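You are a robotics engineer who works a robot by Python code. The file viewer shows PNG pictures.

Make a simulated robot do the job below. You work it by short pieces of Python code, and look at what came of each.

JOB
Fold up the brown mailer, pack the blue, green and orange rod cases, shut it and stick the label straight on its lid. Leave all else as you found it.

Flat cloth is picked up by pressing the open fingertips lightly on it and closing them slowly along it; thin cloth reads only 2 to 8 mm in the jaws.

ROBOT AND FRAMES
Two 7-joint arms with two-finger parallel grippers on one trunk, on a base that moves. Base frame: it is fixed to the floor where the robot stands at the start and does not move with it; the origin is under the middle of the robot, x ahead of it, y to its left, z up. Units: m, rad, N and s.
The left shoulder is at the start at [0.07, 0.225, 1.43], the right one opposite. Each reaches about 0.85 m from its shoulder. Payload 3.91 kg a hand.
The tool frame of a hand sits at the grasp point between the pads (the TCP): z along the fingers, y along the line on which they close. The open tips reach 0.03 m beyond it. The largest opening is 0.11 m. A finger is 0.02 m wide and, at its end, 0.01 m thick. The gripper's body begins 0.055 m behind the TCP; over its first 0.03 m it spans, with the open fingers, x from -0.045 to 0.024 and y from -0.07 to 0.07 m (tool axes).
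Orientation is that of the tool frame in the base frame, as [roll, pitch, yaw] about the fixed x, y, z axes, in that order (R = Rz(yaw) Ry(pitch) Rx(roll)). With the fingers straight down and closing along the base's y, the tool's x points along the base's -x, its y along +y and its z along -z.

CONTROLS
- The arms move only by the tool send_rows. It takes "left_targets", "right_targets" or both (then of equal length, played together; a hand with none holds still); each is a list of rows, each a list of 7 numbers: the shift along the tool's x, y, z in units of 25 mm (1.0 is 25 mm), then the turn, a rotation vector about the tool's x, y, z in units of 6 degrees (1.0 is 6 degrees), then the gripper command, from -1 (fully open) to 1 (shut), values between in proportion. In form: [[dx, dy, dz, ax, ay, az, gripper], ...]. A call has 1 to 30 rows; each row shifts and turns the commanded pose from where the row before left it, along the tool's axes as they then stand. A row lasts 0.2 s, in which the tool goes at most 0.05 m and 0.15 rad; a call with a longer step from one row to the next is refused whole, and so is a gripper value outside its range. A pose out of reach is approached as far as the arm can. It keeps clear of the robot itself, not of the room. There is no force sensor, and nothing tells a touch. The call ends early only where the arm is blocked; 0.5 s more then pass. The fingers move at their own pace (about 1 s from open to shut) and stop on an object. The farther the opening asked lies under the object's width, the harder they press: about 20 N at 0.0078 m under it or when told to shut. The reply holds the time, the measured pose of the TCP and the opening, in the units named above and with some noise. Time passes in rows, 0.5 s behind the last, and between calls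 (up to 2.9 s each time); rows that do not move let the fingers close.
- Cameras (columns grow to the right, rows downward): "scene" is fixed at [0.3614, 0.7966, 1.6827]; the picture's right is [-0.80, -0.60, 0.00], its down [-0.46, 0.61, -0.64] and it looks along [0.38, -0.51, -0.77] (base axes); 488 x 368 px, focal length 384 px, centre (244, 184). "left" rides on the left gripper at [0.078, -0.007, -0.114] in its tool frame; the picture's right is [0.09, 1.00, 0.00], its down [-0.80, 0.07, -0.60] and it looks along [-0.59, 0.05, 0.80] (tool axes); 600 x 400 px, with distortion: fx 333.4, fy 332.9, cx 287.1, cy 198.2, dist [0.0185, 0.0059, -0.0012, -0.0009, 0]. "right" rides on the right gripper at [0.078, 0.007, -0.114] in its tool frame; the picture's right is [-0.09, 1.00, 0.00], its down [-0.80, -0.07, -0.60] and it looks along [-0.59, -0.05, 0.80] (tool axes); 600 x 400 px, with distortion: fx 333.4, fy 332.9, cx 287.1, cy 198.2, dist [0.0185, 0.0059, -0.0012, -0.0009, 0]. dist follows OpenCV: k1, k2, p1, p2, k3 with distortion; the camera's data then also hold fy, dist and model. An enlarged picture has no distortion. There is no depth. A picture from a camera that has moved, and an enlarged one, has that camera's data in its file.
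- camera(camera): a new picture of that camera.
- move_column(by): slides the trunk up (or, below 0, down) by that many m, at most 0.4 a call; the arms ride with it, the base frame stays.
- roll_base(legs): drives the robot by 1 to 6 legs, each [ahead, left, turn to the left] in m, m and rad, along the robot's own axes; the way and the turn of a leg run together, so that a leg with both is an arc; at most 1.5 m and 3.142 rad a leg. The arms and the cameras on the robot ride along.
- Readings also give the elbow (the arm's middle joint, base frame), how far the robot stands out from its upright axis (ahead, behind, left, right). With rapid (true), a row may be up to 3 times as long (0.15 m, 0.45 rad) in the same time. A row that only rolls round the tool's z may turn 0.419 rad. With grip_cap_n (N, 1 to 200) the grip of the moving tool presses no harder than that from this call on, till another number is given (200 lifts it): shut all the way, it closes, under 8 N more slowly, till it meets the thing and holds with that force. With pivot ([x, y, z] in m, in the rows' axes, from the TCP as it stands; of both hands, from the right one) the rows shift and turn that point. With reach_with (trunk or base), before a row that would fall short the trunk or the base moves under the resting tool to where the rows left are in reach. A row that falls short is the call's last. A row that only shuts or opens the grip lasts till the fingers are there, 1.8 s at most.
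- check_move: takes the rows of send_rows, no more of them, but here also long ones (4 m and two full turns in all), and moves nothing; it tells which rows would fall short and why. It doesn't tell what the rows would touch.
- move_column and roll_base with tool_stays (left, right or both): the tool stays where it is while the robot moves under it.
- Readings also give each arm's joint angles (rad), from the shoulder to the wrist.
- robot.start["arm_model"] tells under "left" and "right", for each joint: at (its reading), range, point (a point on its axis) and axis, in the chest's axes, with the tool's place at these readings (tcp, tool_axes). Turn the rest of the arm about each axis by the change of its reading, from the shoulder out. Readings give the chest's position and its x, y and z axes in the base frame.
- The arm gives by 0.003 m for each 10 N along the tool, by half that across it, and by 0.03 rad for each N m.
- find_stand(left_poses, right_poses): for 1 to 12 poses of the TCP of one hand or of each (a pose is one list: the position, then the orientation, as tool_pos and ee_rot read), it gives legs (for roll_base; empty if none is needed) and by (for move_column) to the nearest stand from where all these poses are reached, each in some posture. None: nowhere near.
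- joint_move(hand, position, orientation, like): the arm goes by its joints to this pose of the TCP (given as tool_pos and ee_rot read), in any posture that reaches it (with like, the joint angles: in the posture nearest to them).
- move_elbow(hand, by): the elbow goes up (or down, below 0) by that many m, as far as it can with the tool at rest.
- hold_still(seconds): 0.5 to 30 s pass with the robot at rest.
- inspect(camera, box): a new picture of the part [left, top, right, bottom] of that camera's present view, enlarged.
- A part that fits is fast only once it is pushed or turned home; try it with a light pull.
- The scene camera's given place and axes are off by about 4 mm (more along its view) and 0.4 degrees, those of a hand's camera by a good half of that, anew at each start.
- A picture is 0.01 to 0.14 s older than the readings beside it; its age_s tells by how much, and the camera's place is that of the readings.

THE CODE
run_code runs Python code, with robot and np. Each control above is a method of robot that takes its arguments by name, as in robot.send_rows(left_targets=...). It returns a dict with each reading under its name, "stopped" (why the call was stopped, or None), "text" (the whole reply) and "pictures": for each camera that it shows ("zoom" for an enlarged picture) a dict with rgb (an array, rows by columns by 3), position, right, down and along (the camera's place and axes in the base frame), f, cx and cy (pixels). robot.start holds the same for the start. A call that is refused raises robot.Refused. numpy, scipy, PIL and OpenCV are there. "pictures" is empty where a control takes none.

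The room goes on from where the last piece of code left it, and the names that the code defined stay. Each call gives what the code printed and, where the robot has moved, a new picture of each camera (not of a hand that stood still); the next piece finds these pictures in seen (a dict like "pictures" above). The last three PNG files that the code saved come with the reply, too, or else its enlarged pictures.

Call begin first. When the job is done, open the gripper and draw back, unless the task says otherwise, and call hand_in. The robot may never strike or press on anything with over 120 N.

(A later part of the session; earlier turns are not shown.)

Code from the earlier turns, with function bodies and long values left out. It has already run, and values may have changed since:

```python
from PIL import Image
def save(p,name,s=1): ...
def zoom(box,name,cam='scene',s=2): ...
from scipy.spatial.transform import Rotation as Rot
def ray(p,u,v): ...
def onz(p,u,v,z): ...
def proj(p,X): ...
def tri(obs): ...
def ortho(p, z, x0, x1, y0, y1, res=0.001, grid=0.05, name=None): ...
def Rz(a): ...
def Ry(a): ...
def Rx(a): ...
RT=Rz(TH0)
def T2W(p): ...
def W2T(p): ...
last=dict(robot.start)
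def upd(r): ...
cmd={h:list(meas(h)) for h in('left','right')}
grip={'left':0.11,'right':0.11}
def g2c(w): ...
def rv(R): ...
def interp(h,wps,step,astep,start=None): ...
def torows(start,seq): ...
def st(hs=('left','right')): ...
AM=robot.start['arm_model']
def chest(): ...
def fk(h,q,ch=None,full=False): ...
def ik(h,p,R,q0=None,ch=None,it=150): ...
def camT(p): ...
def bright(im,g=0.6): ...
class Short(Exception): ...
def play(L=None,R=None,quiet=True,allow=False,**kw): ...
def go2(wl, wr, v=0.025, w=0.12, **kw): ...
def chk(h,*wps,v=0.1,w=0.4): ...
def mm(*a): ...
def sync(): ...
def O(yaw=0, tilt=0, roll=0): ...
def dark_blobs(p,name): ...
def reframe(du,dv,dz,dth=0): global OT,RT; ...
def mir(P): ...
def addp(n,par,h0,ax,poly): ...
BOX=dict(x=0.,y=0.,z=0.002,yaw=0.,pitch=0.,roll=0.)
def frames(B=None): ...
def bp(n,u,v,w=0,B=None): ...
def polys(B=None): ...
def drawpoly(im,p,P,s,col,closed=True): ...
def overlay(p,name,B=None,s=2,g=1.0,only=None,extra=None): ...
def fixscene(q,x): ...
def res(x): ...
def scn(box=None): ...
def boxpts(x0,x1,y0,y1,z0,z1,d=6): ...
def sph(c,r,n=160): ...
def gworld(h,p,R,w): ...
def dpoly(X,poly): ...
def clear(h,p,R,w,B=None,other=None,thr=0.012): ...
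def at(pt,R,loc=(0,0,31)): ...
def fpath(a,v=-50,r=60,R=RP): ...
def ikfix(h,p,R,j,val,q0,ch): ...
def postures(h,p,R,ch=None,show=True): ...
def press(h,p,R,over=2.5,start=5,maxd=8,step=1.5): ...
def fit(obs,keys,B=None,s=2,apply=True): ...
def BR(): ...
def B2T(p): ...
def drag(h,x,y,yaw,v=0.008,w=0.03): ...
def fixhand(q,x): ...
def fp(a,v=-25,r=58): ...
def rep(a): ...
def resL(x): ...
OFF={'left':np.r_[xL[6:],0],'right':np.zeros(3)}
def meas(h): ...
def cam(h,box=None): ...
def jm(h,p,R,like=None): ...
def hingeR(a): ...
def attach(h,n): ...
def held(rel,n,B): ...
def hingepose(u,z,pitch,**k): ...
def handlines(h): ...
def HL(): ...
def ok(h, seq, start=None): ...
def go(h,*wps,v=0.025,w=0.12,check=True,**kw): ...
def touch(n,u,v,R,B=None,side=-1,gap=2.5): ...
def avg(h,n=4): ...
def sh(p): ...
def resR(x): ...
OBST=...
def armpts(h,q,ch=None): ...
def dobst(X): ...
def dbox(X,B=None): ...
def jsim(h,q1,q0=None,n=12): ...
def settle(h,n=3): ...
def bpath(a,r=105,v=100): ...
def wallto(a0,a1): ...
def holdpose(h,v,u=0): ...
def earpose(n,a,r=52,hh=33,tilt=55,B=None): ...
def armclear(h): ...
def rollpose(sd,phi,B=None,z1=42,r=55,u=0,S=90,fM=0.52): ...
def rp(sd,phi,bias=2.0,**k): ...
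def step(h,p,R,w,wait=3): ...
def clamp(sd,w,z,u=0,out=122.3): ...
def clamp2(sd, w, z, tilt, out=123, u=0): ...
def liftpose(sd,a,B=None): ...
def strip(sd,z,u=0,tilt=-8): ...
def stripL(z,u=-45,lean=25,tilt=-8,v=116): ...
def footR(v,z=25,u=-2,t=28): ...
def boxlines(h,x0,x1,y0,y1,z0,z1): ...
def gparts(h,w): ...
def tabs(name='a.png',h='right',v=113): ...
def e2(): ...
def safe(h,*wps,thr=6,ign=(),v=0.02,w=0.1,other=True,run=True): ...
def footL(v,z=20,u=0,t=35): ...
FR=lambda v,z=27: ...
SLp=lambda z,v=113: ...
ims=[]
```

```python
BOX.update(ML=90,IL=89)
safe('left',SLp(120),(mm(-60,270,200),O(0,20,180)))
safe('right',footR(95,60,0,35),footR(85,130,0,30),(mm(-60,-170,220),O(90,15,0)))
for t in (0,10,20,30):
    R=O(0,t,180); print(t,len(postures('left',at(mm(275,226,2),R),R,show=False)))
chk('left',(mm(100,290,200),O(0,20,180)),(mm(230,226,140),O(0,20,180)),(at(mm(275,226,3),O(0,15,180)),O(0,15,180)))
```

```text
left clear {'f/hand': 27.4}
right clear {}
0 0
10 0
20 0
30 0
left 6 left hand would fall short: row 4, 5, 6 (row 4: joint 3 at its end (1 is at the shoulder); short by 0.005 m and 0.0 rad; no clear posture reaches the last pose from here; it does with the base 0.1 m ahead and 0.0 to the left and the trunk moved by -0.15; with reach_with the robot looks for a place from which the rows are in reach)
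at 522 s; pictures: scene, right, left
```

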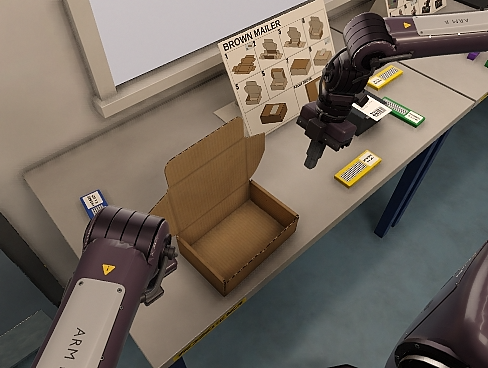

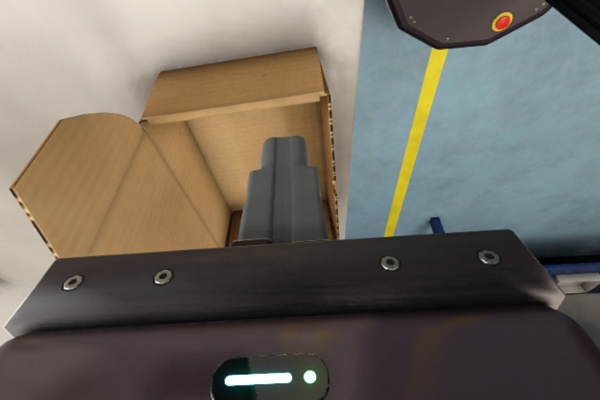

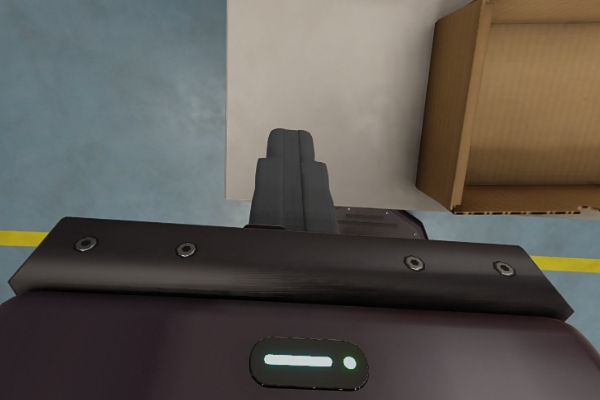

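```python
pr=cam('right')
for z in(-0.861+0.15,-0.861+0.25,-0.861+0.35):
    print(z,np.round(onz(pr,435,48,z)*1000),np.round(onz(pr,480,43,z)*1000),np.round(onz(pr,400,25,z)*1000),np.round(onz(pr,545,10,z)*1000))
print('leg',np.round(onz(pr,435,218,-0.861)*1000),'yellow line',np.round(onz(pr,420,100,-0.861)*1000))
print(robot.start['stands out'],last['stands out'],last['robot x, y, heading'])
def base():
    x,y,h=last['robot x, y, heading']; p=W2T([x,y,0.861]); return np.round(p[:2]*1000),round(np.degrees(h)+12.3,1)
print(base(),np.round(W2T(last['chest position'])*1000),last['chest axes'])
def pw(h,p,R): return [float(x) for x in T2W(p-OFF[h])]+[float(x) for x in Rot.from_matrix(RT@R).as_euler('xyz')]
R=O(0,10,180)
print(robot.find_stand(left_poses=[pw('left',at(mm(275,226,3),R),R),pw('left',at(mm(275,226,100),R),R),pw('left',mm(-23,10,36),O(-90,10,180))])['text'])
print(AM['left']['range'])
```

```text
-0.711 [-507.  278. -711.] [-642.  276. -711.] [-385.  196. -711.] [-792.  198. -711.]
-0.611 [-464.  223. -611.] [-585.  222. -611.] [-353.  150. -611.] [-721.  152. -611.]
-0.511 [-420.  169. -511.] [-529.  168. -511.] [-322.  104. -511.] [-649.  106. -511.]
leg [-850. 1435. -861.] yellow line [-569.  575. -861.]
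[0.426, 0.265, 0.403, 0.287] [0.544, 0.265, 0.566, 0.505] [0.1406, 0.4949, -0.222]
(array([-548.,  -11.]), np.float64(-0.4)) [-542.   -7.  437.] [[0.9759, -0.2181, -0.0037], [0.2181, 0.9759, -0.0001], [0.0036, -0.0007, 1.0]]
legs: [[0.225, 0.0, 0.0]]
by: 0.0
[[-1.15192, 2.96706], [-0.40143, 2.56563], [-2.56563, 2.56563], [0.03491, 2.51327], [-1.46608, 1.46608], [-2.00713, 2.00713], [-3.00197, 3.00197]]
at 522 s; pictures: scene
```

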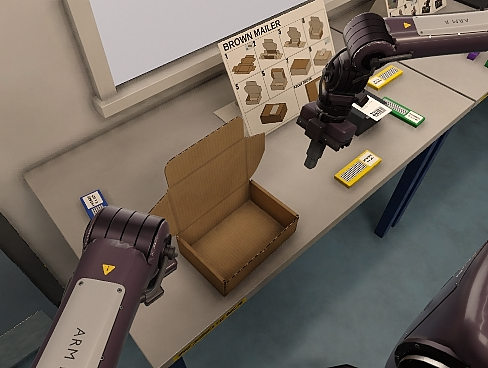

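```python
for h in('left',):
    P=fk(h,last[h+'_joint angles'],full=True)
    print([np.round(np.array(x)*1000) for x in P][-1] if isinstance(P,tuple) else P)
```

```text
[[   -5. -1000.    -1.]
 [ -512.     2.   859.]
 [ -368.  -904.  -218.]
 [   -1.   234.  -972.]
 [ -778.  -611.  -146.]
 [ -578.   788.  -213.]
 [ -346.    -1.   938.]]
at 522 s; pictures: none, as the robot has not moved
```

```python
cp,cR=chest()
print(np.round(fk('left',last['left_joint angles'],full=True)[2]*1000))
for du in (80,120):
  for dz in (0,-80,-150):
    ch=(cp+mm(du,0,dz),cR); out=[]
    for t in (5,15,25):
        R=O(0,t,180); q,e,P=ik('left',at(mm(275,226,3),R),R,ch=ch)
        R2=O(-90,t,180); q2,e2_,P2=ik('left',at(mm(-23,10,6),R2),R2,ch=ch)
        q3,e3,P3=ik('left',at(mm(-23,10,130),R2),R2,ch=ch)
        out.append((t,round(e*1000),round(q[3],2),round(e2_*1000),round(q2[3],2),round(e3*1000),round(q3[3],2)))
    print(du,dz,[tuple(float(x) for x in o) for o in out])
```

```text
[[-474.  146.  437.]
 [-473.  216.  437.]
 [-440.  297.  457.]
 [-344.  480.  501.]
 [-150.  277.  452.]
 [-131.  271.  379.]
 [-112.  271.  328.]]
80 0 [(5.0, 205.0, 0.33, 0.0, 1.59, 0.0, 1.79), (15.0, 35.0, 0.19, 0.0, 1.66, 0.0, 1.85), (25.0, 0.0, 0.58, 0.0, 1.7, 0.0, 1.9)]
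80 -80 [(5.0, 175.0, 0.17, 0.0, 1.74, 0.0, 1.82), (15.0, 1.0, 0.35, 0.0, 1.8, 0.0, 1.9), (25.0, 0.0, 0.77, 0.0, 1.84, 0.0, 1.95)]
80 -150 [(5.0, 159.0, 0.3, 0.0, 1.81, 0.0, 1.8), (15.0, 0.0, 0.41, 0.0, 1.88, 0.0, 1.88), (25.0, 0.0, 0.86, 0.0, 1.92, 0.0, 1.94)]
120 0 [(5.0, 64.0, 0.24, 0.0, 1.74, 0.0, 1.94), (15.0, 0.0, 0.54, 0.0, 1.81, 0.0, 2.0), (25.0, 0.0, 0.94, 0.0, 1.84, 0.0, 2.05)]
120 -80 [(5.0, 1.0, 0.4, 0.0, 1.88, 0.0, 1.98), (15.0, 0.0, 0.77, 0.0, 1.95, 0.0, 2.05), (25.0, 0.0, 1.09, 0.0, 1.99, 0.0, 2.1)]
120 -150 [(5.0, 1.0, 0.46, 0.0, 1.96, 0.0, 1.95), (15.0, 0.0, 0.86, 0.0, 2.03, 0.0, 2.03), (25.0, 0.0, 1.16, 0.0, 2.07, 0.0, 2.09)]
at 522 s; pictures: none, as the robot has not moved
```

```python
safe('right',(mm(-10,-370,220),O(90,10,0)))
safe('left',(mm(70,300,180),O(0,20,180),0.09))
r=upd(robot.roll_base(legs=[[0.11,0,0]],tool_stays='both')); print(r['stopped'],base())
r=upd(robot.move_column(by=-0.06,tool_stays='both')); print(r['stopped'],chest()[0])
st()
p=scn(); overlay(p,'a.png',only=[],extra=HL())
```

```text
right clear {}
left clear {}
None (array([-432.,   -6.]), np.float64(-0.3))
None [-0.4334 -0.0078  0.3812]
left p [ 70.  296.6 181.2] err [-0.  -3.4  1.2] rot err [ 0.1 -0.1 -0.5] open 0.0905 q [ 2.18  1.16 -2.12  1.98 -1.24 -0.03 -0.78]
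right p [ -13.8 -371.8  219.6] err [-3.8 -1.8 -0.4] rot err [ 0.5  0.3 -0.1] open 0.0 q [ 2.57  1.2  -2.44  1.87 -1.47  0.48  0.56]
at 532 s; pictures: scene, right, left, a.png
```

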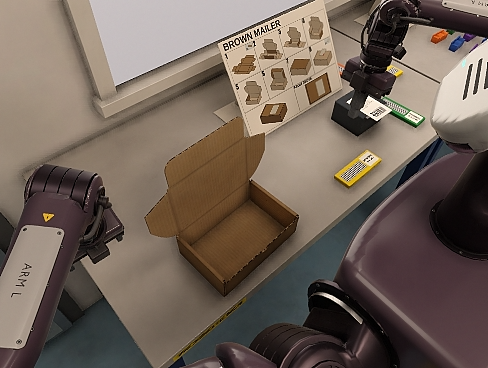

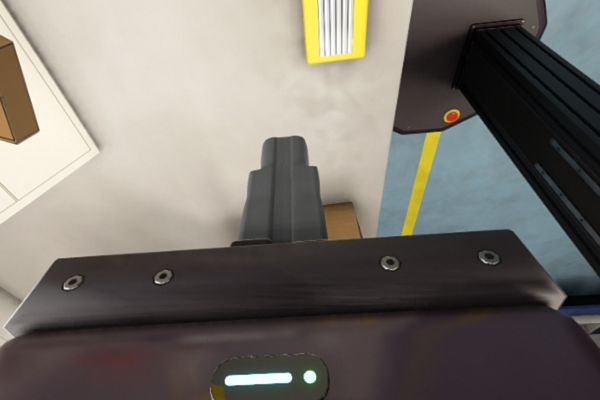

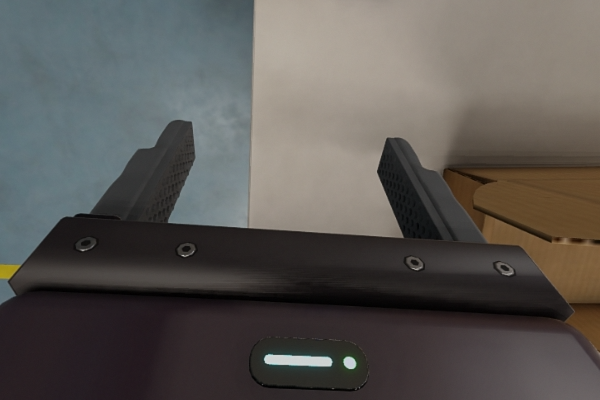

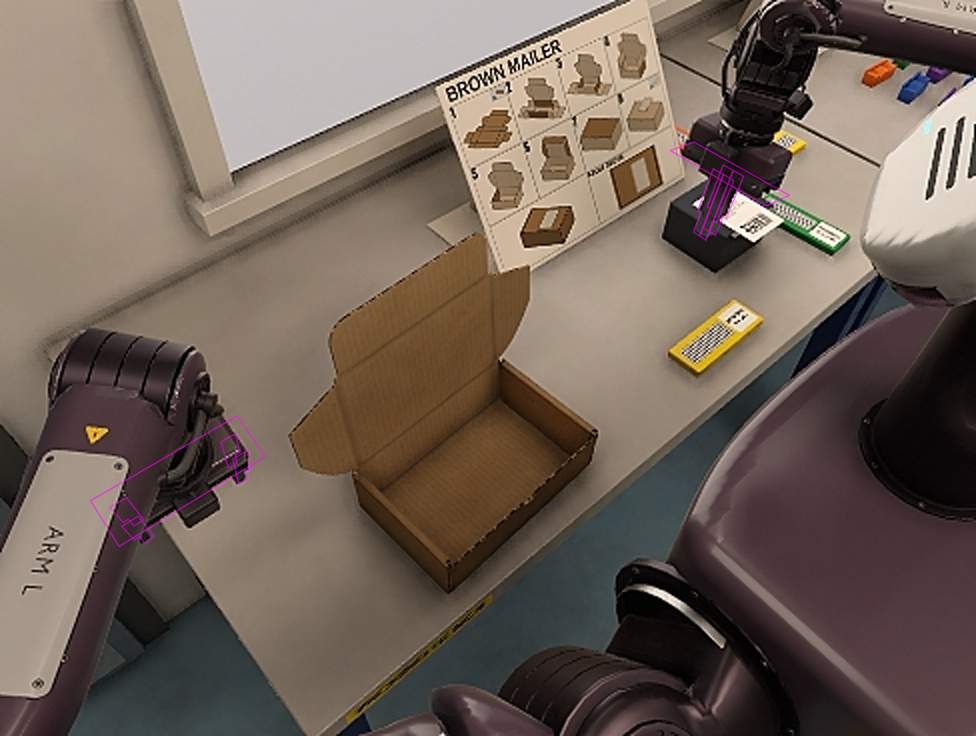

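```python
RB=O(0,20,180)
safe('left',(mm(230,280,170),RB),(mm(280,232,125),RB))
print(armclear('left')); st(['left'])
pl=cam('left'); save(pl,'a.png',1)
pl['rgb']=bright(pl['rgb'],0.7)
ortho(pl,0.016,0.15,0.40,0.13,0.33,res=0.0003,grid=0.02,name='b.png')
```

```text
left clear {}
110
left p [277.9 227.  123.6] err [-2.1 -5.  -1.4] rot err [ 0.1 -0.1 -0.5] open 0.0905 q [ 1.78  0.42 -2.1   0.96 -1.    0.21 -0.94]
at 536 s; pictures: scene, left, a.png, b.png
```

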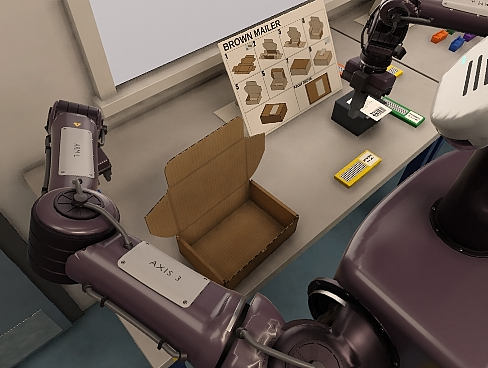

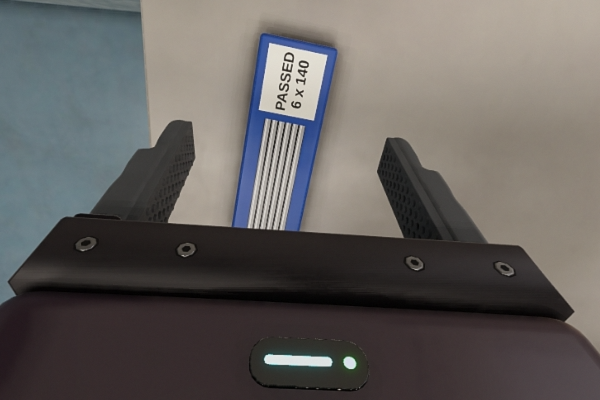

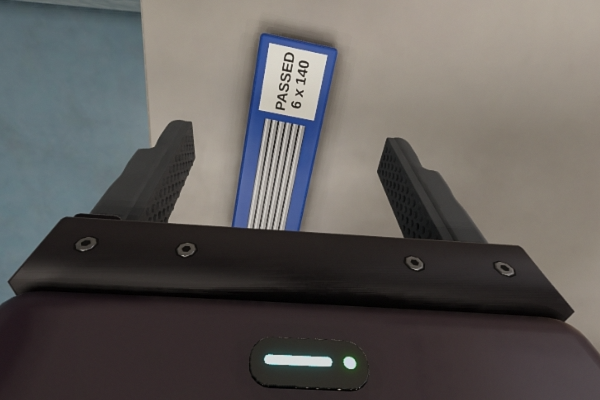

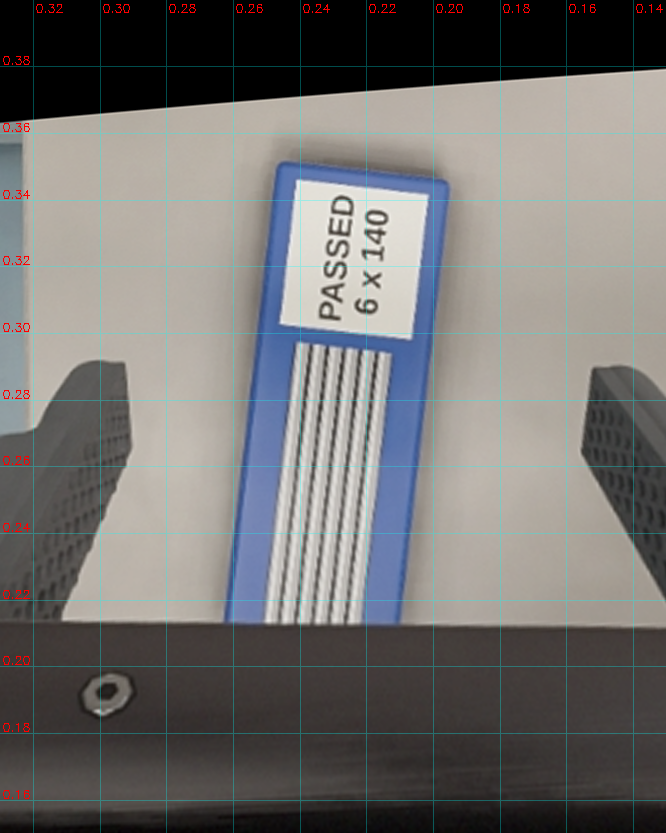

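```python
def resync(hs=('left','right'),n=4):
    P={h:[] for h in hs}
    for i in range(n):
        upd(robot.hold_still(seconds=0.5))
        for h in hs: P[h].append(meas(h))
    for h in hs:
        p=np.mean([x[0] for x in P[h]],0); R=Rot.from_matrix([x[1] for x in P[h]]).mean().as_matrix()
        print(h,'resync',np.round((p-cmd[h][0])*1000,1),np.round(np.degrees(rv(R@cmd[h][1].T)),1)); cmd[h]=[p,R]
resync()
RB=O(-6.4,20,180); gp=at(mm(273,229.5,6),RB)
go('left',(gp+mm(0,0,50),RB,0.078)); 
pl=cam('left'); pl['rgb']=bright(pl['rgb'],0.7)
ortho(pl,0.016,0.15,0.40,0.13,0.33,res=0.0003,grid=0.02,name='b.png')
go('left',(gp+mm(0,0,12),RB),v=0.012); go('left',(gp,RB),v=0.004)
st(['left']); print(armclear('left'))
```

```text
left resync [-2.1 -4.8 -1.4] [ 0.1 -0.1 -0.5]
right resync [-3.9 -1.7 -1.8] [ 0.5  0.2 -0. ]
left p [264.6 231.   36.9] err [2.1 0.3 1.8] rot err [0.2 0.1 0.2] open 0.0785 q [ 1.63  0.46 -2.12  0.99 -0.84  0.15 -1.02]
84
at 541 s; pictures: scene, left, b.png
```

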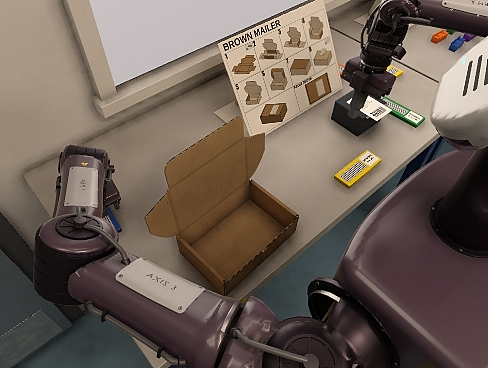

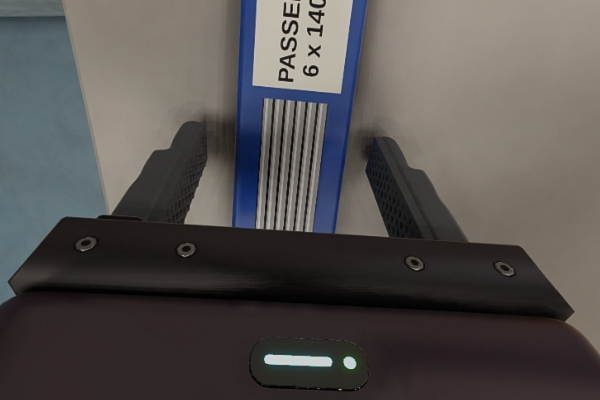

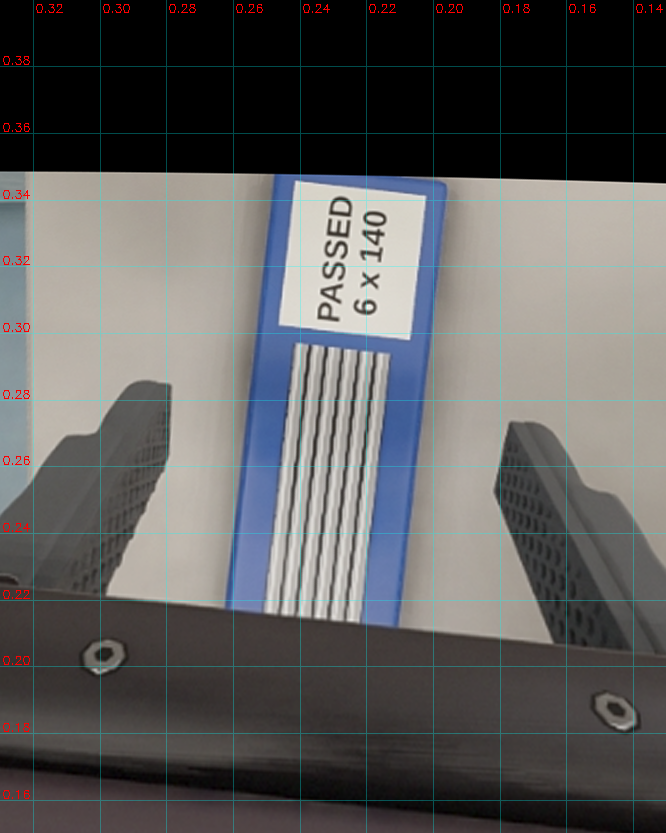

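```python
step('left',gp+mm(0,0,-0.5),RB,0.056,wait=3)
step('left',gp+mm(0,0,-0.5),RB,0.035,wait=6); st(['left'])
GB=meas('left')
go('left',(gp+mm(0,0,10),RB),v=0.004); go('left',(gp+mm(0,0,60),RB),v=0.012); st(['left'])
```

```text
left p [263.6 233.   35.8] err [1.1 2.3 1.2] rot err [0.2 0.2 0.3] open 0.0537 q [ 1.63  0.46 -2.12  0.98 -0.84  0.15 -1.02]
left p [264.1 232.1  97.3] err [1.6 1.4 2.2] rot err [0.3 0.2 0.2] open 0.0537 q [ 1.76  0.49 -2.12  1.05 -0.93  0.19 -1.  ]
at 547 s; pictures: scene, left
```

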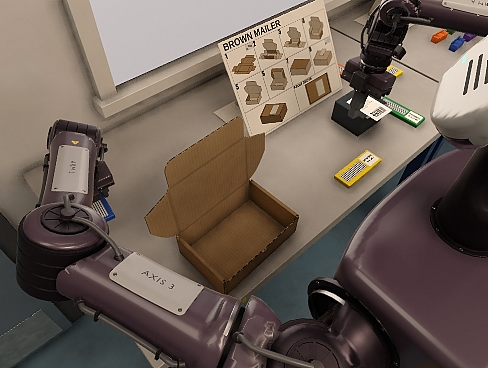

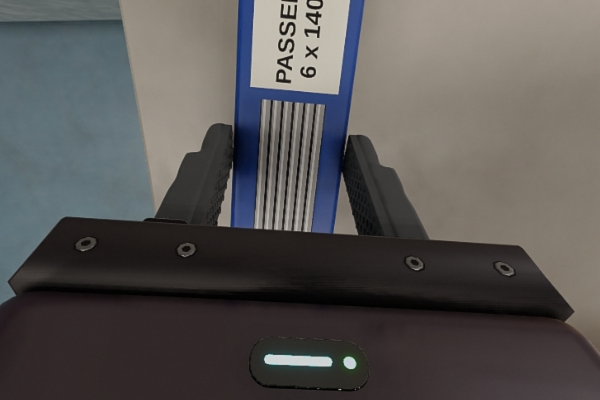

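```python
HELD={'left':None,'right':None}
def sethold(h,c,yaw,L=156,W=54,H=16):
    p,R=cmd[h]; X=boxpts(-L/2,L/2,-W/2,W/2,0,H,8)@Rz(np.radians(yaw)).T+c; HELD[h]=(X-p)@R
def safe(h,*wps,thr=6,ign=(),v=0.02,w=0.1,other=True,run=True):
    s=interp(h,wps,0.01,0.06); o='left' if h=='right' else 'right'; worst={}
    q=np.array(last[h+'_joint angles'])
    for i,x in enumerate(s):
        c=clear(h,*x,other=(*cmd[o],grip[o]) if other else None)
        G=np.vstack(list(gworld(h,*x).values())); c.update({k:round(float(d)*1000,1) for k,d in dobst(G).items() if d<0.02})
        if HELD[h] is not None:
            X=HELD[h]@x[1].T+x[0]; d=dbox(X)
            if d<0.03: c['held/box']=round(float(d)*1000,1)
            c.update({'held/'+k:round(float(d)*1000,1) for k,d in dobst(X).items() if d<0.02})
        for k,d in c.items(): worst[k]=min(worst.get(k,99),d)
    bad={k:d for k,d in worst.items() if d<thr and not any(i in k for i in ign)}
    print(h,'clear',worst)
    if bad: raise Exception('too close %s'%bad)
    if run: return go(h,*wps,v=v,w=w)
    return ok(h,s)
OBST.pop('blue')
sethold('left',mm(271.5,229.7,61),-6.4)
RP=O(-90+BOX['yaw'],20,180); pp=at(B2T(mm(2,-1.5,0))*[1,1,0]+mm(0,0,10.5),RP)
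wl=[(mm(230,310,150),O(-6,20,180)),(mm(30,320,150),O(-6,20,180)),(mm(-45,310,150),O(-45,20,180)),(mm(-55,240,150),RP),(pp+mm(-15,0,110),RP),(pp+mm(0,0,85),RP)]
print(safe('left',*wl,run=False))
```

```text
left clear {}
True
at 547 s; pictures: scene
```

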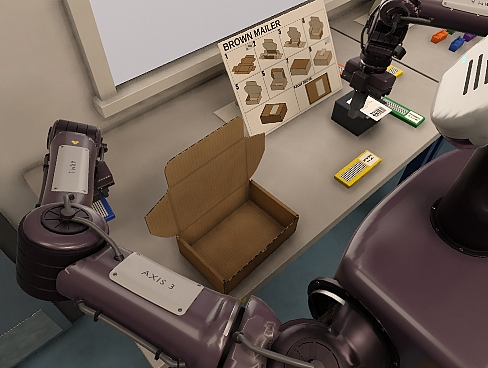

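```python
go('left',*wl[:4],v=0.02,w=0.08); print(armclear('left'))
go('left',*wl[4:],v=0.015); print(armclear('left')); st(['left'])
pl=cam('left'); overlay(pl,'a.png',g=0.6,only=['base','F','B','IL','IR'],s=1)
p=scn([150,110,360,330]); overlay(p,'b.png',extra=HL(),only=['F','WL','lid'])
```

```text
211
72
left p [-20.9  19.7 127.6] err [0.8 0.2 3. ] rot err [-0.   0.1  0.2] open 0.0537 q [ 1.9   0.63 -1.97  2.06 -0.92  0.17 -1.62]
at 560 s; pictures: scene, left, a.png, b.png
```

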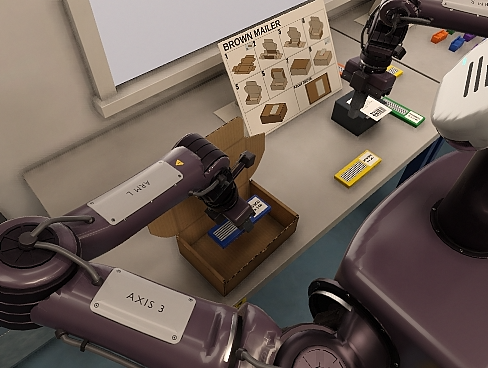

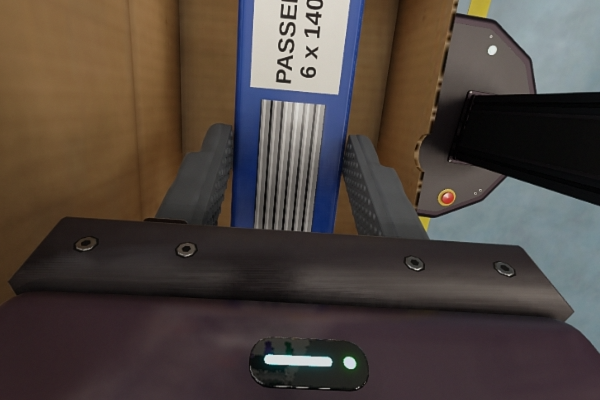

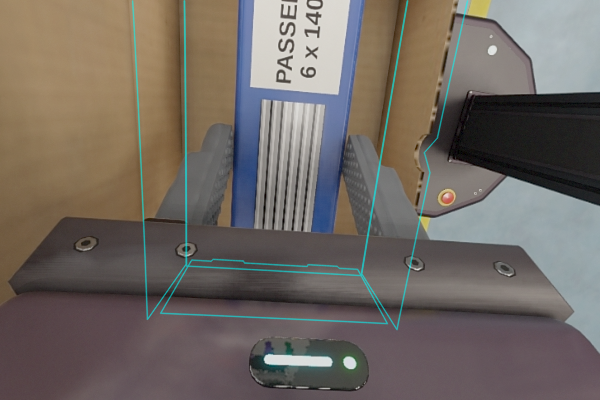

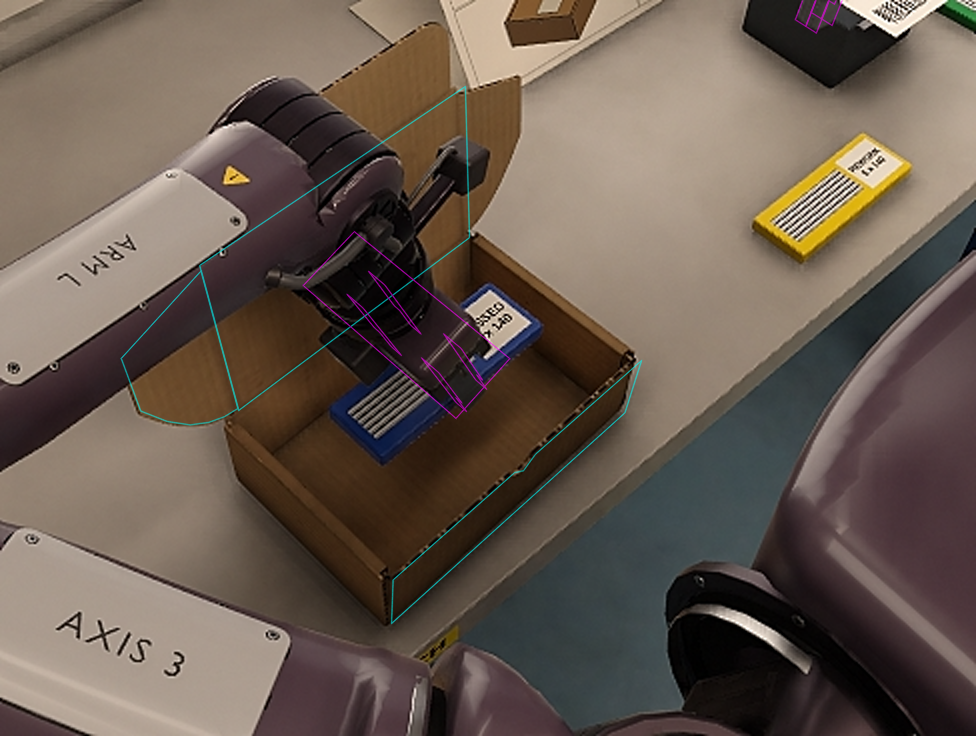

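```python
BOX.update(x=-0.021,y=0.0125)
pp=at(B2T(mm(0,-1.5,0))*[1,1,0]+mm(0,0,10.5),RP)
go('left',(pp+mm(0,0,15),RP),v=0.012)
for dz in(5,1,-2,-4):
    go('left',(pp+mm(0,0,dz),RP),v=0.003); print(dz,np.round((meas('left')[0]-cmd['left'][0])*1000,1))
pl=cam('left'); save(pl,'a.png')
```

```text
5 [ 0.4 -0.7  1.2]
1 [ 1.1 -0.7  1.2]
-2 [ 0.3 -0.   2.6]
-4 [ 0.3 -0.1  4.4]
at 565 s; pictures: scene, left, a.png
```

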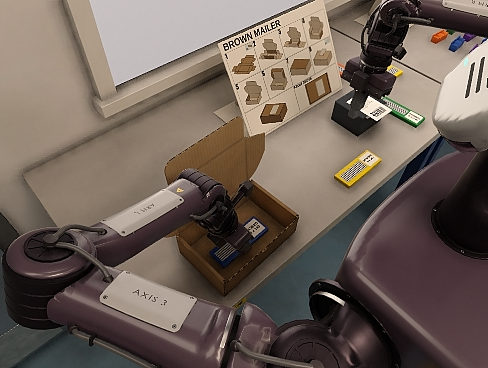

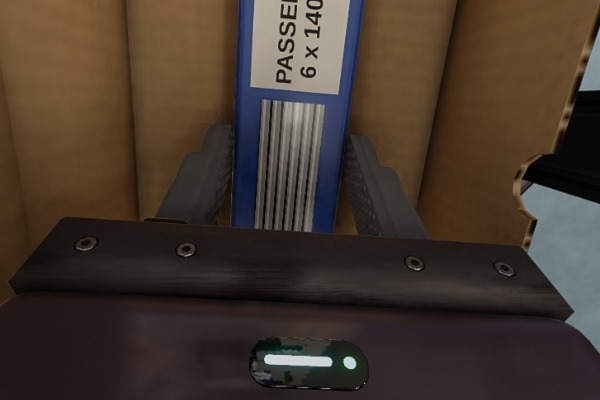

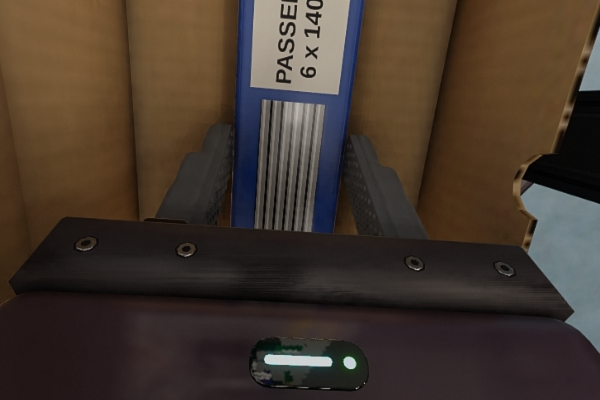

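```python
go('left',(pp+mm(0,0,-1),RP),v=0.003)
step('left',pp+mm(0,0,-1),RP,0.072,wait=6); st(['left']); HELD['left']=None
go('left',(pp+mm(0,0,15),RP),v=0.006)
safe('left',(pp+mm(-10,0,110),RP),(mm(-60,200,170),RP),(mm(-70,330,200),O(-45,20,180)))
p=scn([150,110,360,330]); overlay(p,'b.png',only=['F','WL','lid'])
st()
```

```text
left p [-20.3  19.9  39.4] err [ 1.2 -1.7  0.8] rot err [0.1 0.3 0.1] open 0.0718 q [ 1.72  0.58 -2.06  1.96 -0.8   0.01 -1.73]
left clear {}
left p [-71.  329.1 201.9] err [-1.  -0.9  1.9] rot err [ 0.2 -0.1  0. ] open 0.0718 q [ 1.78  1.73 -1.49  2.29 -1.46  0.23 -1.74]
right p [ -13.  -370.5  220.1] err [1.  1.1 1.9] rot err [-0.1  0.  -0. ] open 0.0 q [ 2.55  1.21 -2.43  1.87 -1.46  0.47  0.56]
at 574 s; pictures: scene, left, b.png
```

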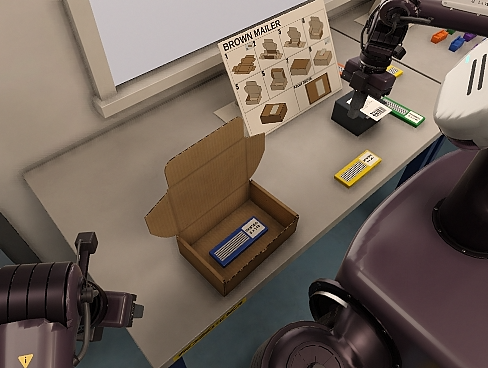

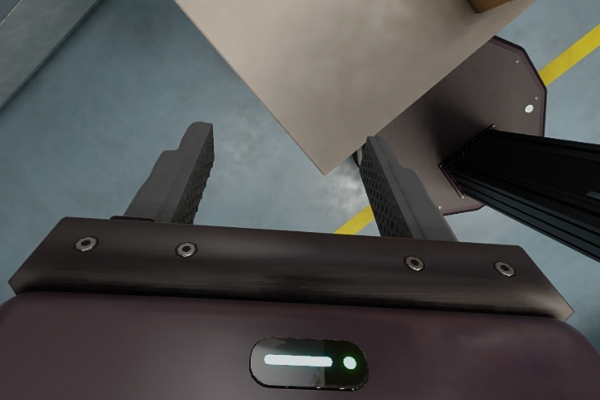

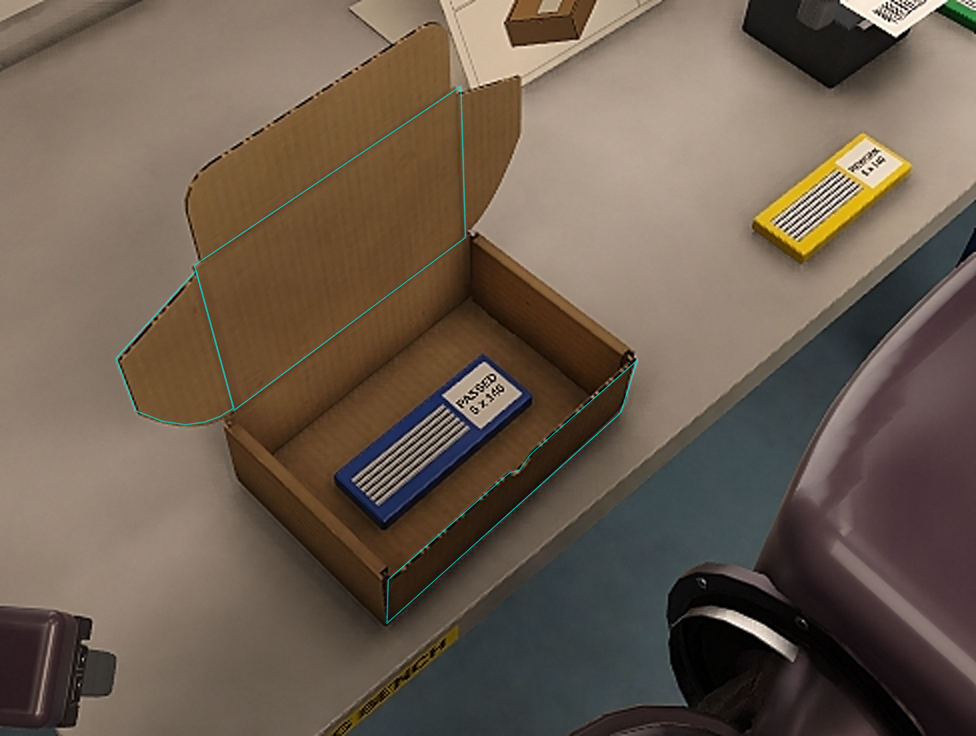

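```python
RG=O(0,10,180)
wr=[(mm(0,-450,230),O(135,0,0)),(mm(20,-550,230),RG,0.09)]
safe('right',*wr); st(['right'])
pr=cam('right'); save(pr,'a.png',2); PR1=pr
print(safe('right',(mm(20,-695,210),RG),(at(mm(10,-695,6),RG),RG,0.075),run=False))
```

```text
right clear {}
CHECK right 18 right hand would fall short: row 5, 6, 7, 8, 9, 10, 11, 12, 13, 14, 15, 16, 17, 18 (row 5: joint 3, 5 at its end (1 is at the shoulder); short by 0.008 m and 0.07 rad; another posture of the arm reaches the last pose; with reach_with the robot looks for a place from which the rows are in reach)
Traceback (most recent call last):
  File "code131", line 4, in <module>
    safe('right',*wr); st(['right'])
    ~~~~^^^^^^^^^^^^^
  File "code127", line 19, in safe
    if run: return go(h,*wps,v=v,w=w)
                   ~~^^^^^^^^^^^^^^^^
  File "code40", line 10, in go
    if check and len(s)>1 and not ok(h,s): raise Short()
                                           ^^^^^^^^^^^^^
Short
at 574 s; pictures: scene
```

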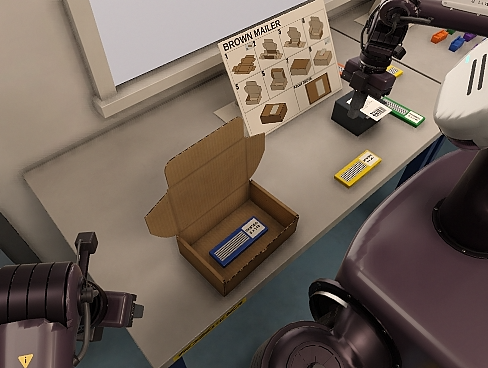

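```python
safe('left',(mm(-120,480,200),O(-10,20,180)),(mm(-200,620,170),O(20,20,180)))
r=upd(robot.move_column(by=0.04,tool_stays='both')); print(r['stopped'])
resync(n=2)
safe('right',(mm(-50,-300,210),O(110,15,0)))
st()
G=np.vstack(list(gworld('right',*cmd['right'],0.0).values())); print(np.round(G.min(0)*1000),np.round(G.max(0)*1000))
print(np.round(fk('right',last['right_joint angles'],full=True)[2]*1000))
```

```text
left clear {}
None
left resync [-0.4 -0.4  0.6] [ 0.   0.2 -0.1]
right resync [1.5 1.3 1. ] [-0.1  0.  -0. ]
right clear {}
left p [-200.3  619.7  170.7] err [0.1 0.1 0.1] rot err [ 0. -0. -0.] open 0.0718 q [ 1.3   2.28 -1.51  1.89 -1.02  0.12 -1.55]
right p [ -50.6 -303.3  209.6] err [-0.6 -3.3 -0.4] rot err [-0.1  0.2 -0.3] open 0.0 q [ 2.38  1.22 -2.36  2.06 -1.32  0.45  0.44]
[-109. -440.  177.] [  25. -265.  451.]
[[-370. -165.  425.]
 [-370. -235.  425.]
 [-349. -319.  447.]
 [-281. -512.  499.]
 [ -54. -341.  466.]
 [ -37. -348.  393.]
 [ -42. -334.  340.]]
at 583 s; pictures: scene, right, left
```

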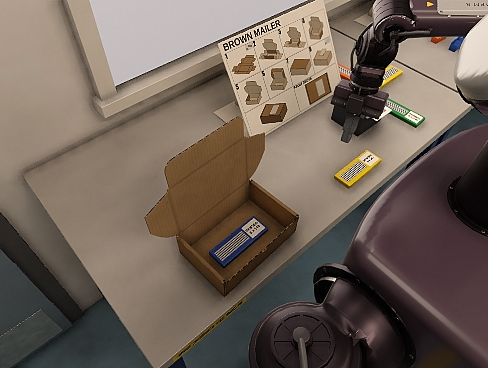

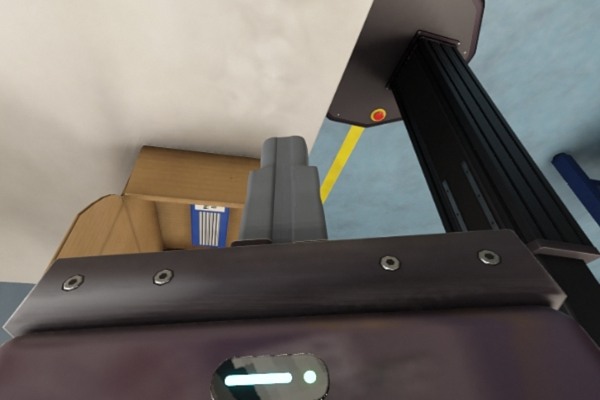

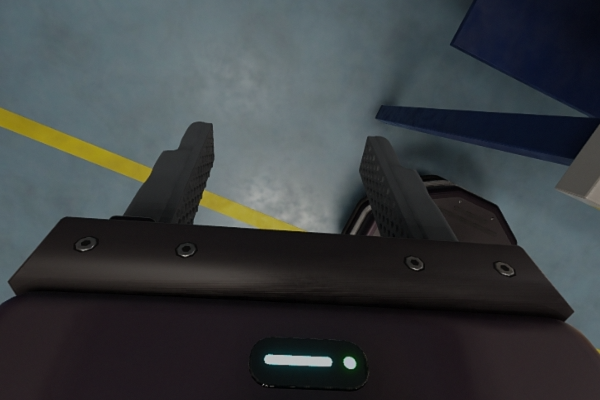

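```python
r=upd(robot.roll_base(legs=[[0.0,-0.315,0]])); print(r['stopped'],base())
sync(); resync(); st()
p=scn(); overlay(p,'a.png',only=[],extra=HL())
pr=cam('right'); save(pr,'b.png',2)
```

```text
None (array([-439., -320.]), np.float64(-0.1))
left resync [1.7 0.7 0.4] [-0.1 -0.  -0. ]
right resync [-0.6  1.3  0.5] [-0.1  0.   0.2]
left p [-202.9  311.5  172.4] err [-0. -0. -0.] rot err [-0.  0. -0.] open 0.0718 q [ 1.3   2.28 -1.51  1.89 -1.02  0.12 -1.55]
right p [ -50.9 -610.   208.9] err [0. 0. 0.] rot err [ 0.  -0.  -0.1] open 0.0 q [ 2.38  1.22 -2.36  2.06 -1.32  0.45  0.44]
at 587 s; pictures: scene, right, left, a.png, b.png
```

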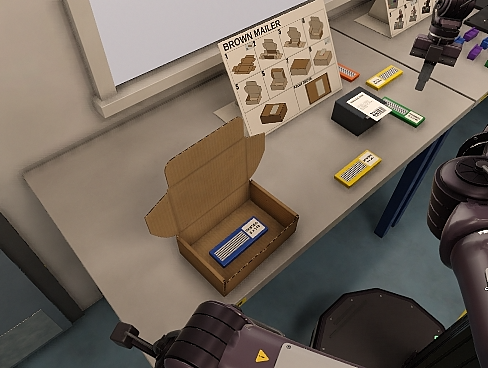

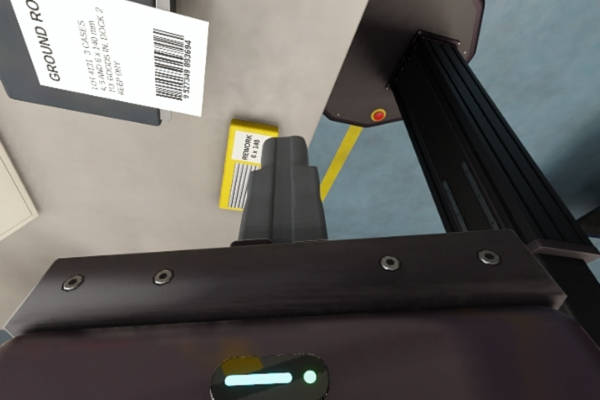

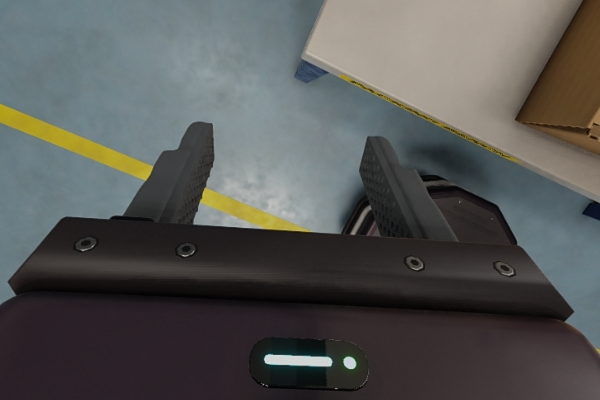

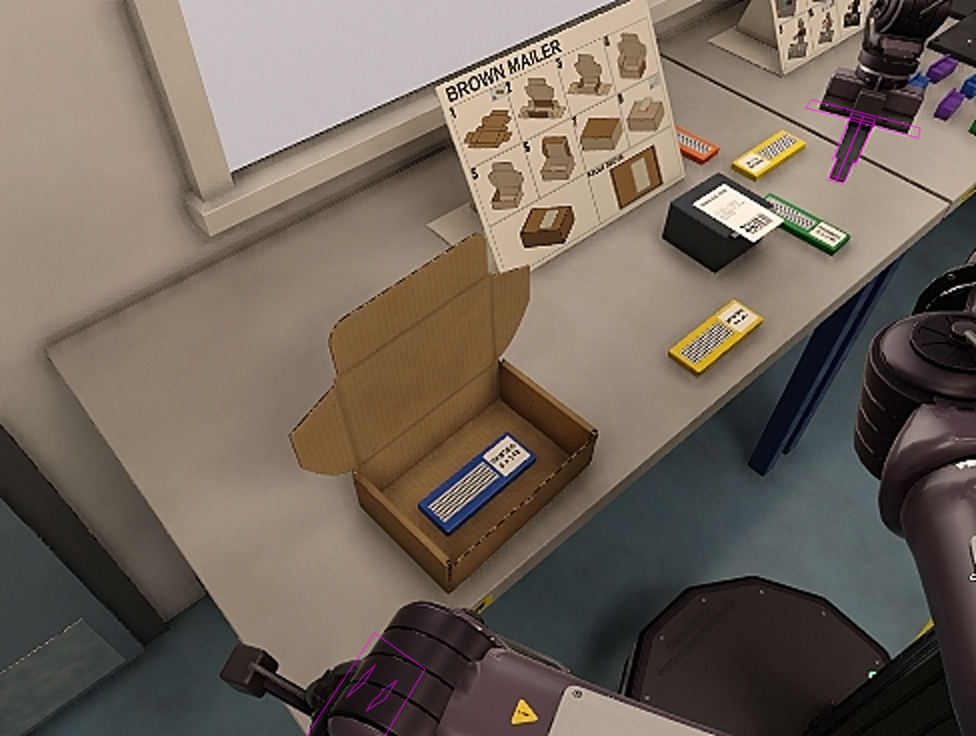

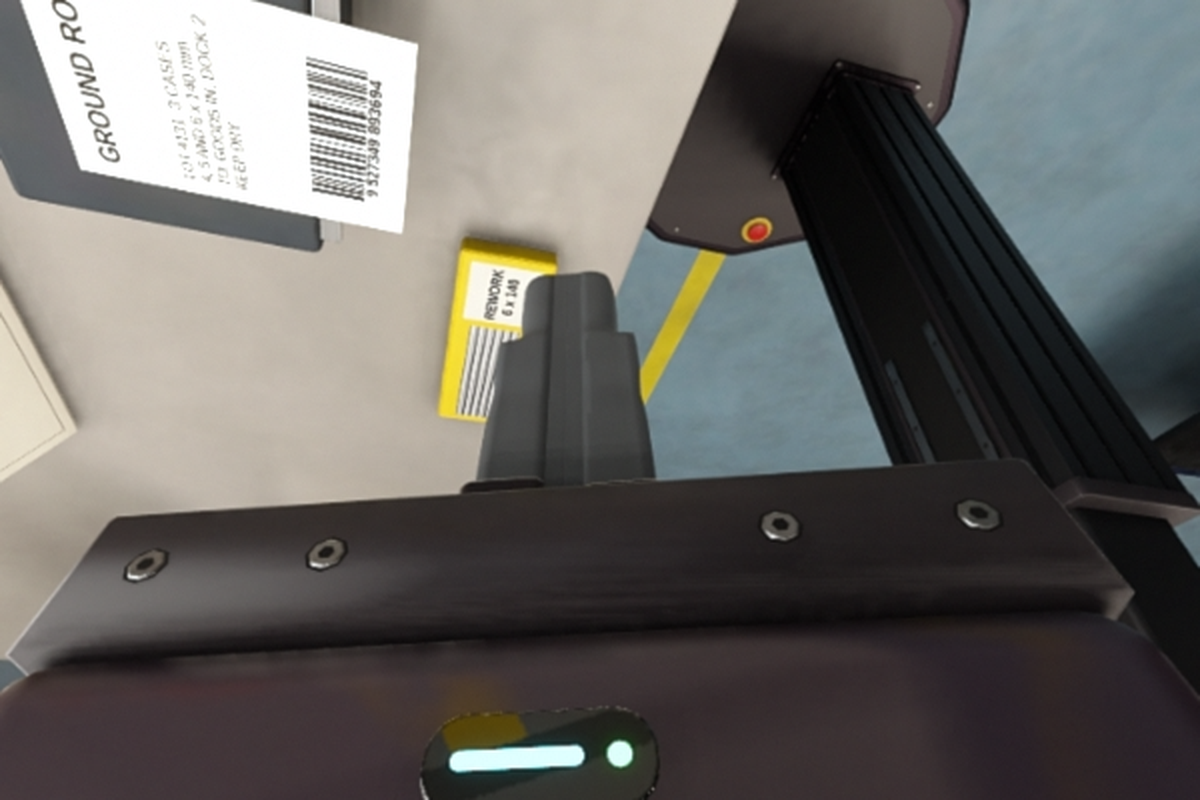

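```python
PR1=pr
RG=O(0,20,180)
safe('right',(mm(-20,-660,200),O(150,0,0)),(mm(40,-690,180),RG,0.09)); st(['right'])
pr=cam('right'); save(pr,'a.png',2); PR2=pr
ortho(pr,0.016,-0.12,0.15,-0.78,-0.56,res=0.0003,grid=0.02,name='b.png')
```

```text
right clear {}
right p [  39.7 -691.4  181.1] err [-0.3 -1.4  1.1] rot err [ 0.   0.2 -0.2] open 0.0904 q [ 2.1   1.36 -2.16  1.97 -1.18 -0.12 -1.  ]
at 591 s; pictures: scene, right, a.png, b.png
```

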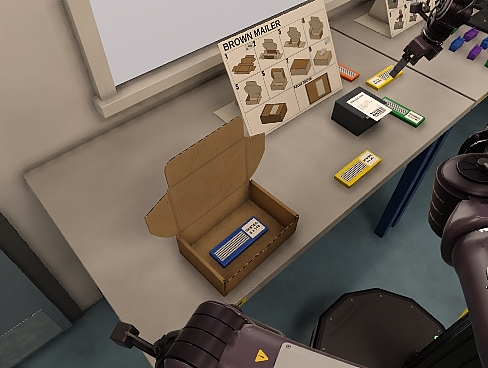

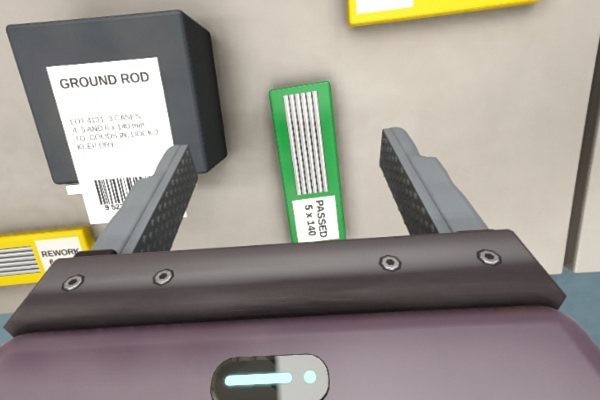

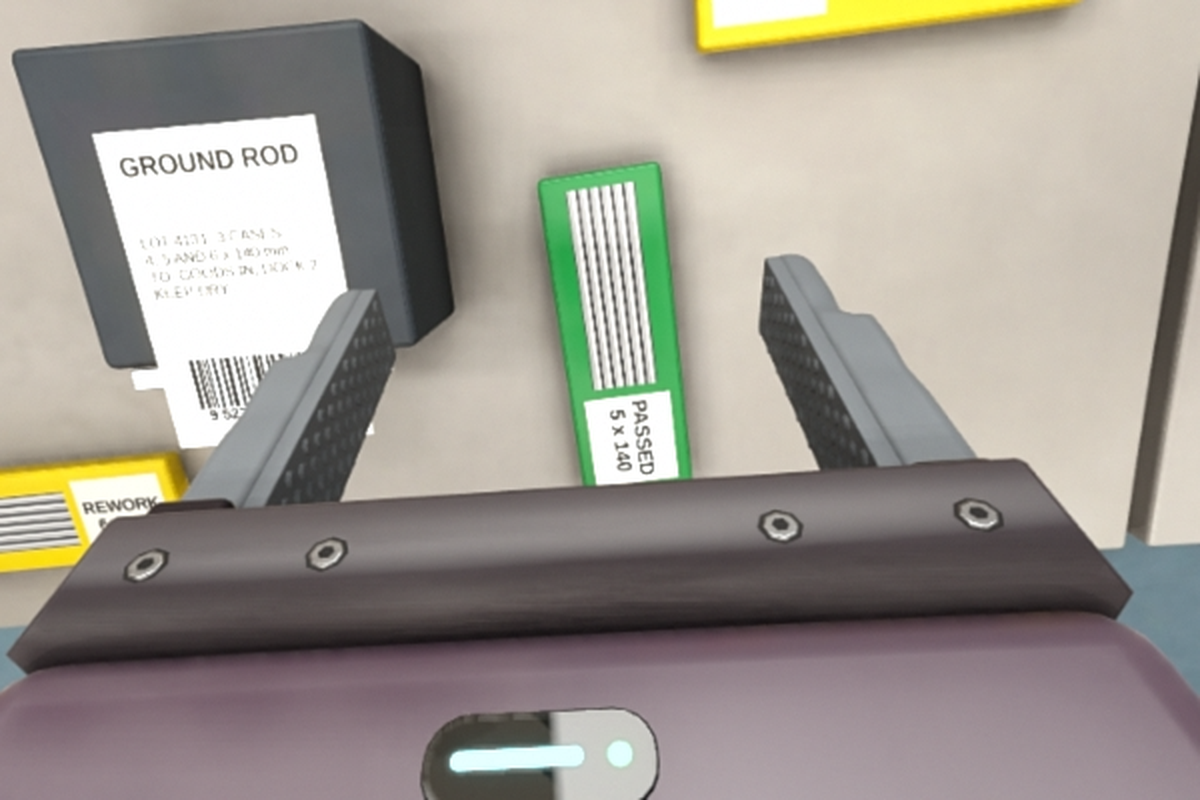

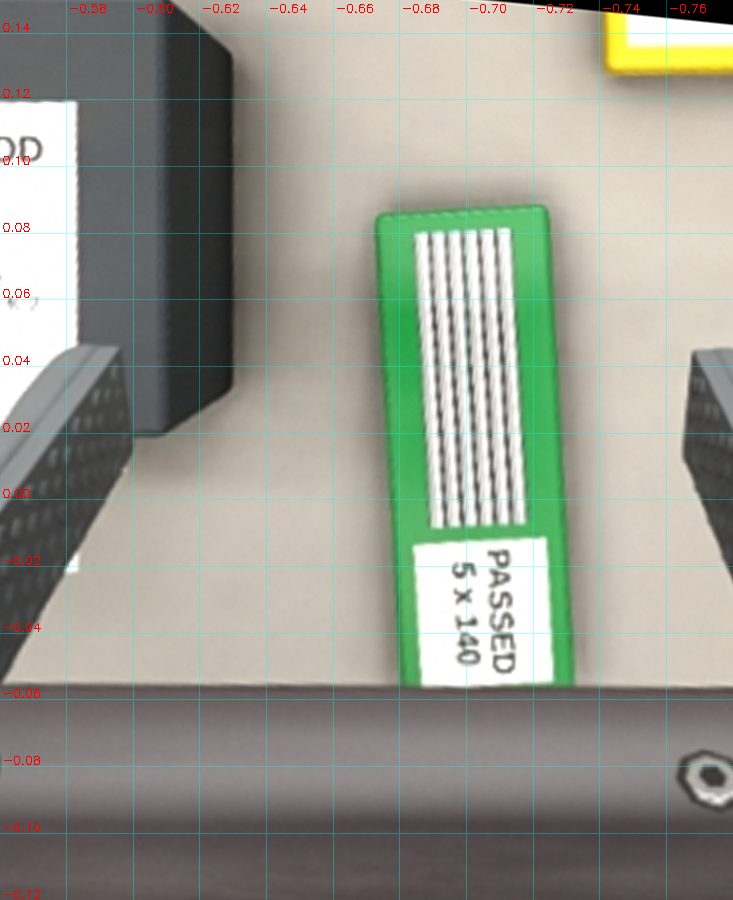

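```python
OBST.pop('green'); OBST['printer']=(0.02,0.16,-0.626,-0.49,0,0.11); OBST['label']=(-0.03,0.03,-0.61,-0.52,0.07,0.115); OBST['yellow2']=(0.125,0.19,-0.9,-0.74,0,0.02)
RG=O(3.1,20,180); gp=at(mm(13.5,-702.8,5.5),RG)
safe('right',(gp+mm(0,0,100),RG,0.074),(gp+mm(0,0,40),RG))
pr=cam('right'); ortho(pr,0.016,-0.12,0.15,-0.78,-0.56,res=0.0003,grid=0.02,name='b.png')
safe('right',(gp+mm(0,0,10),RG),v=0.012,ign=('table',)); go('right',(gp,RG),v=0.004); st(['right'])
```

```text
right clear {}
right clear {}
right p [   5.3 -703.8   34.3] err [ 2.3 -0.4 -0.3] rot err [-0.1 -0.1 -0.1] open 0.0742 q [ 1.78  1.41 -2.27  1.93 -0.76 -0.27 -1.23]
at 595 s; pictures: scene, right, b.png
```

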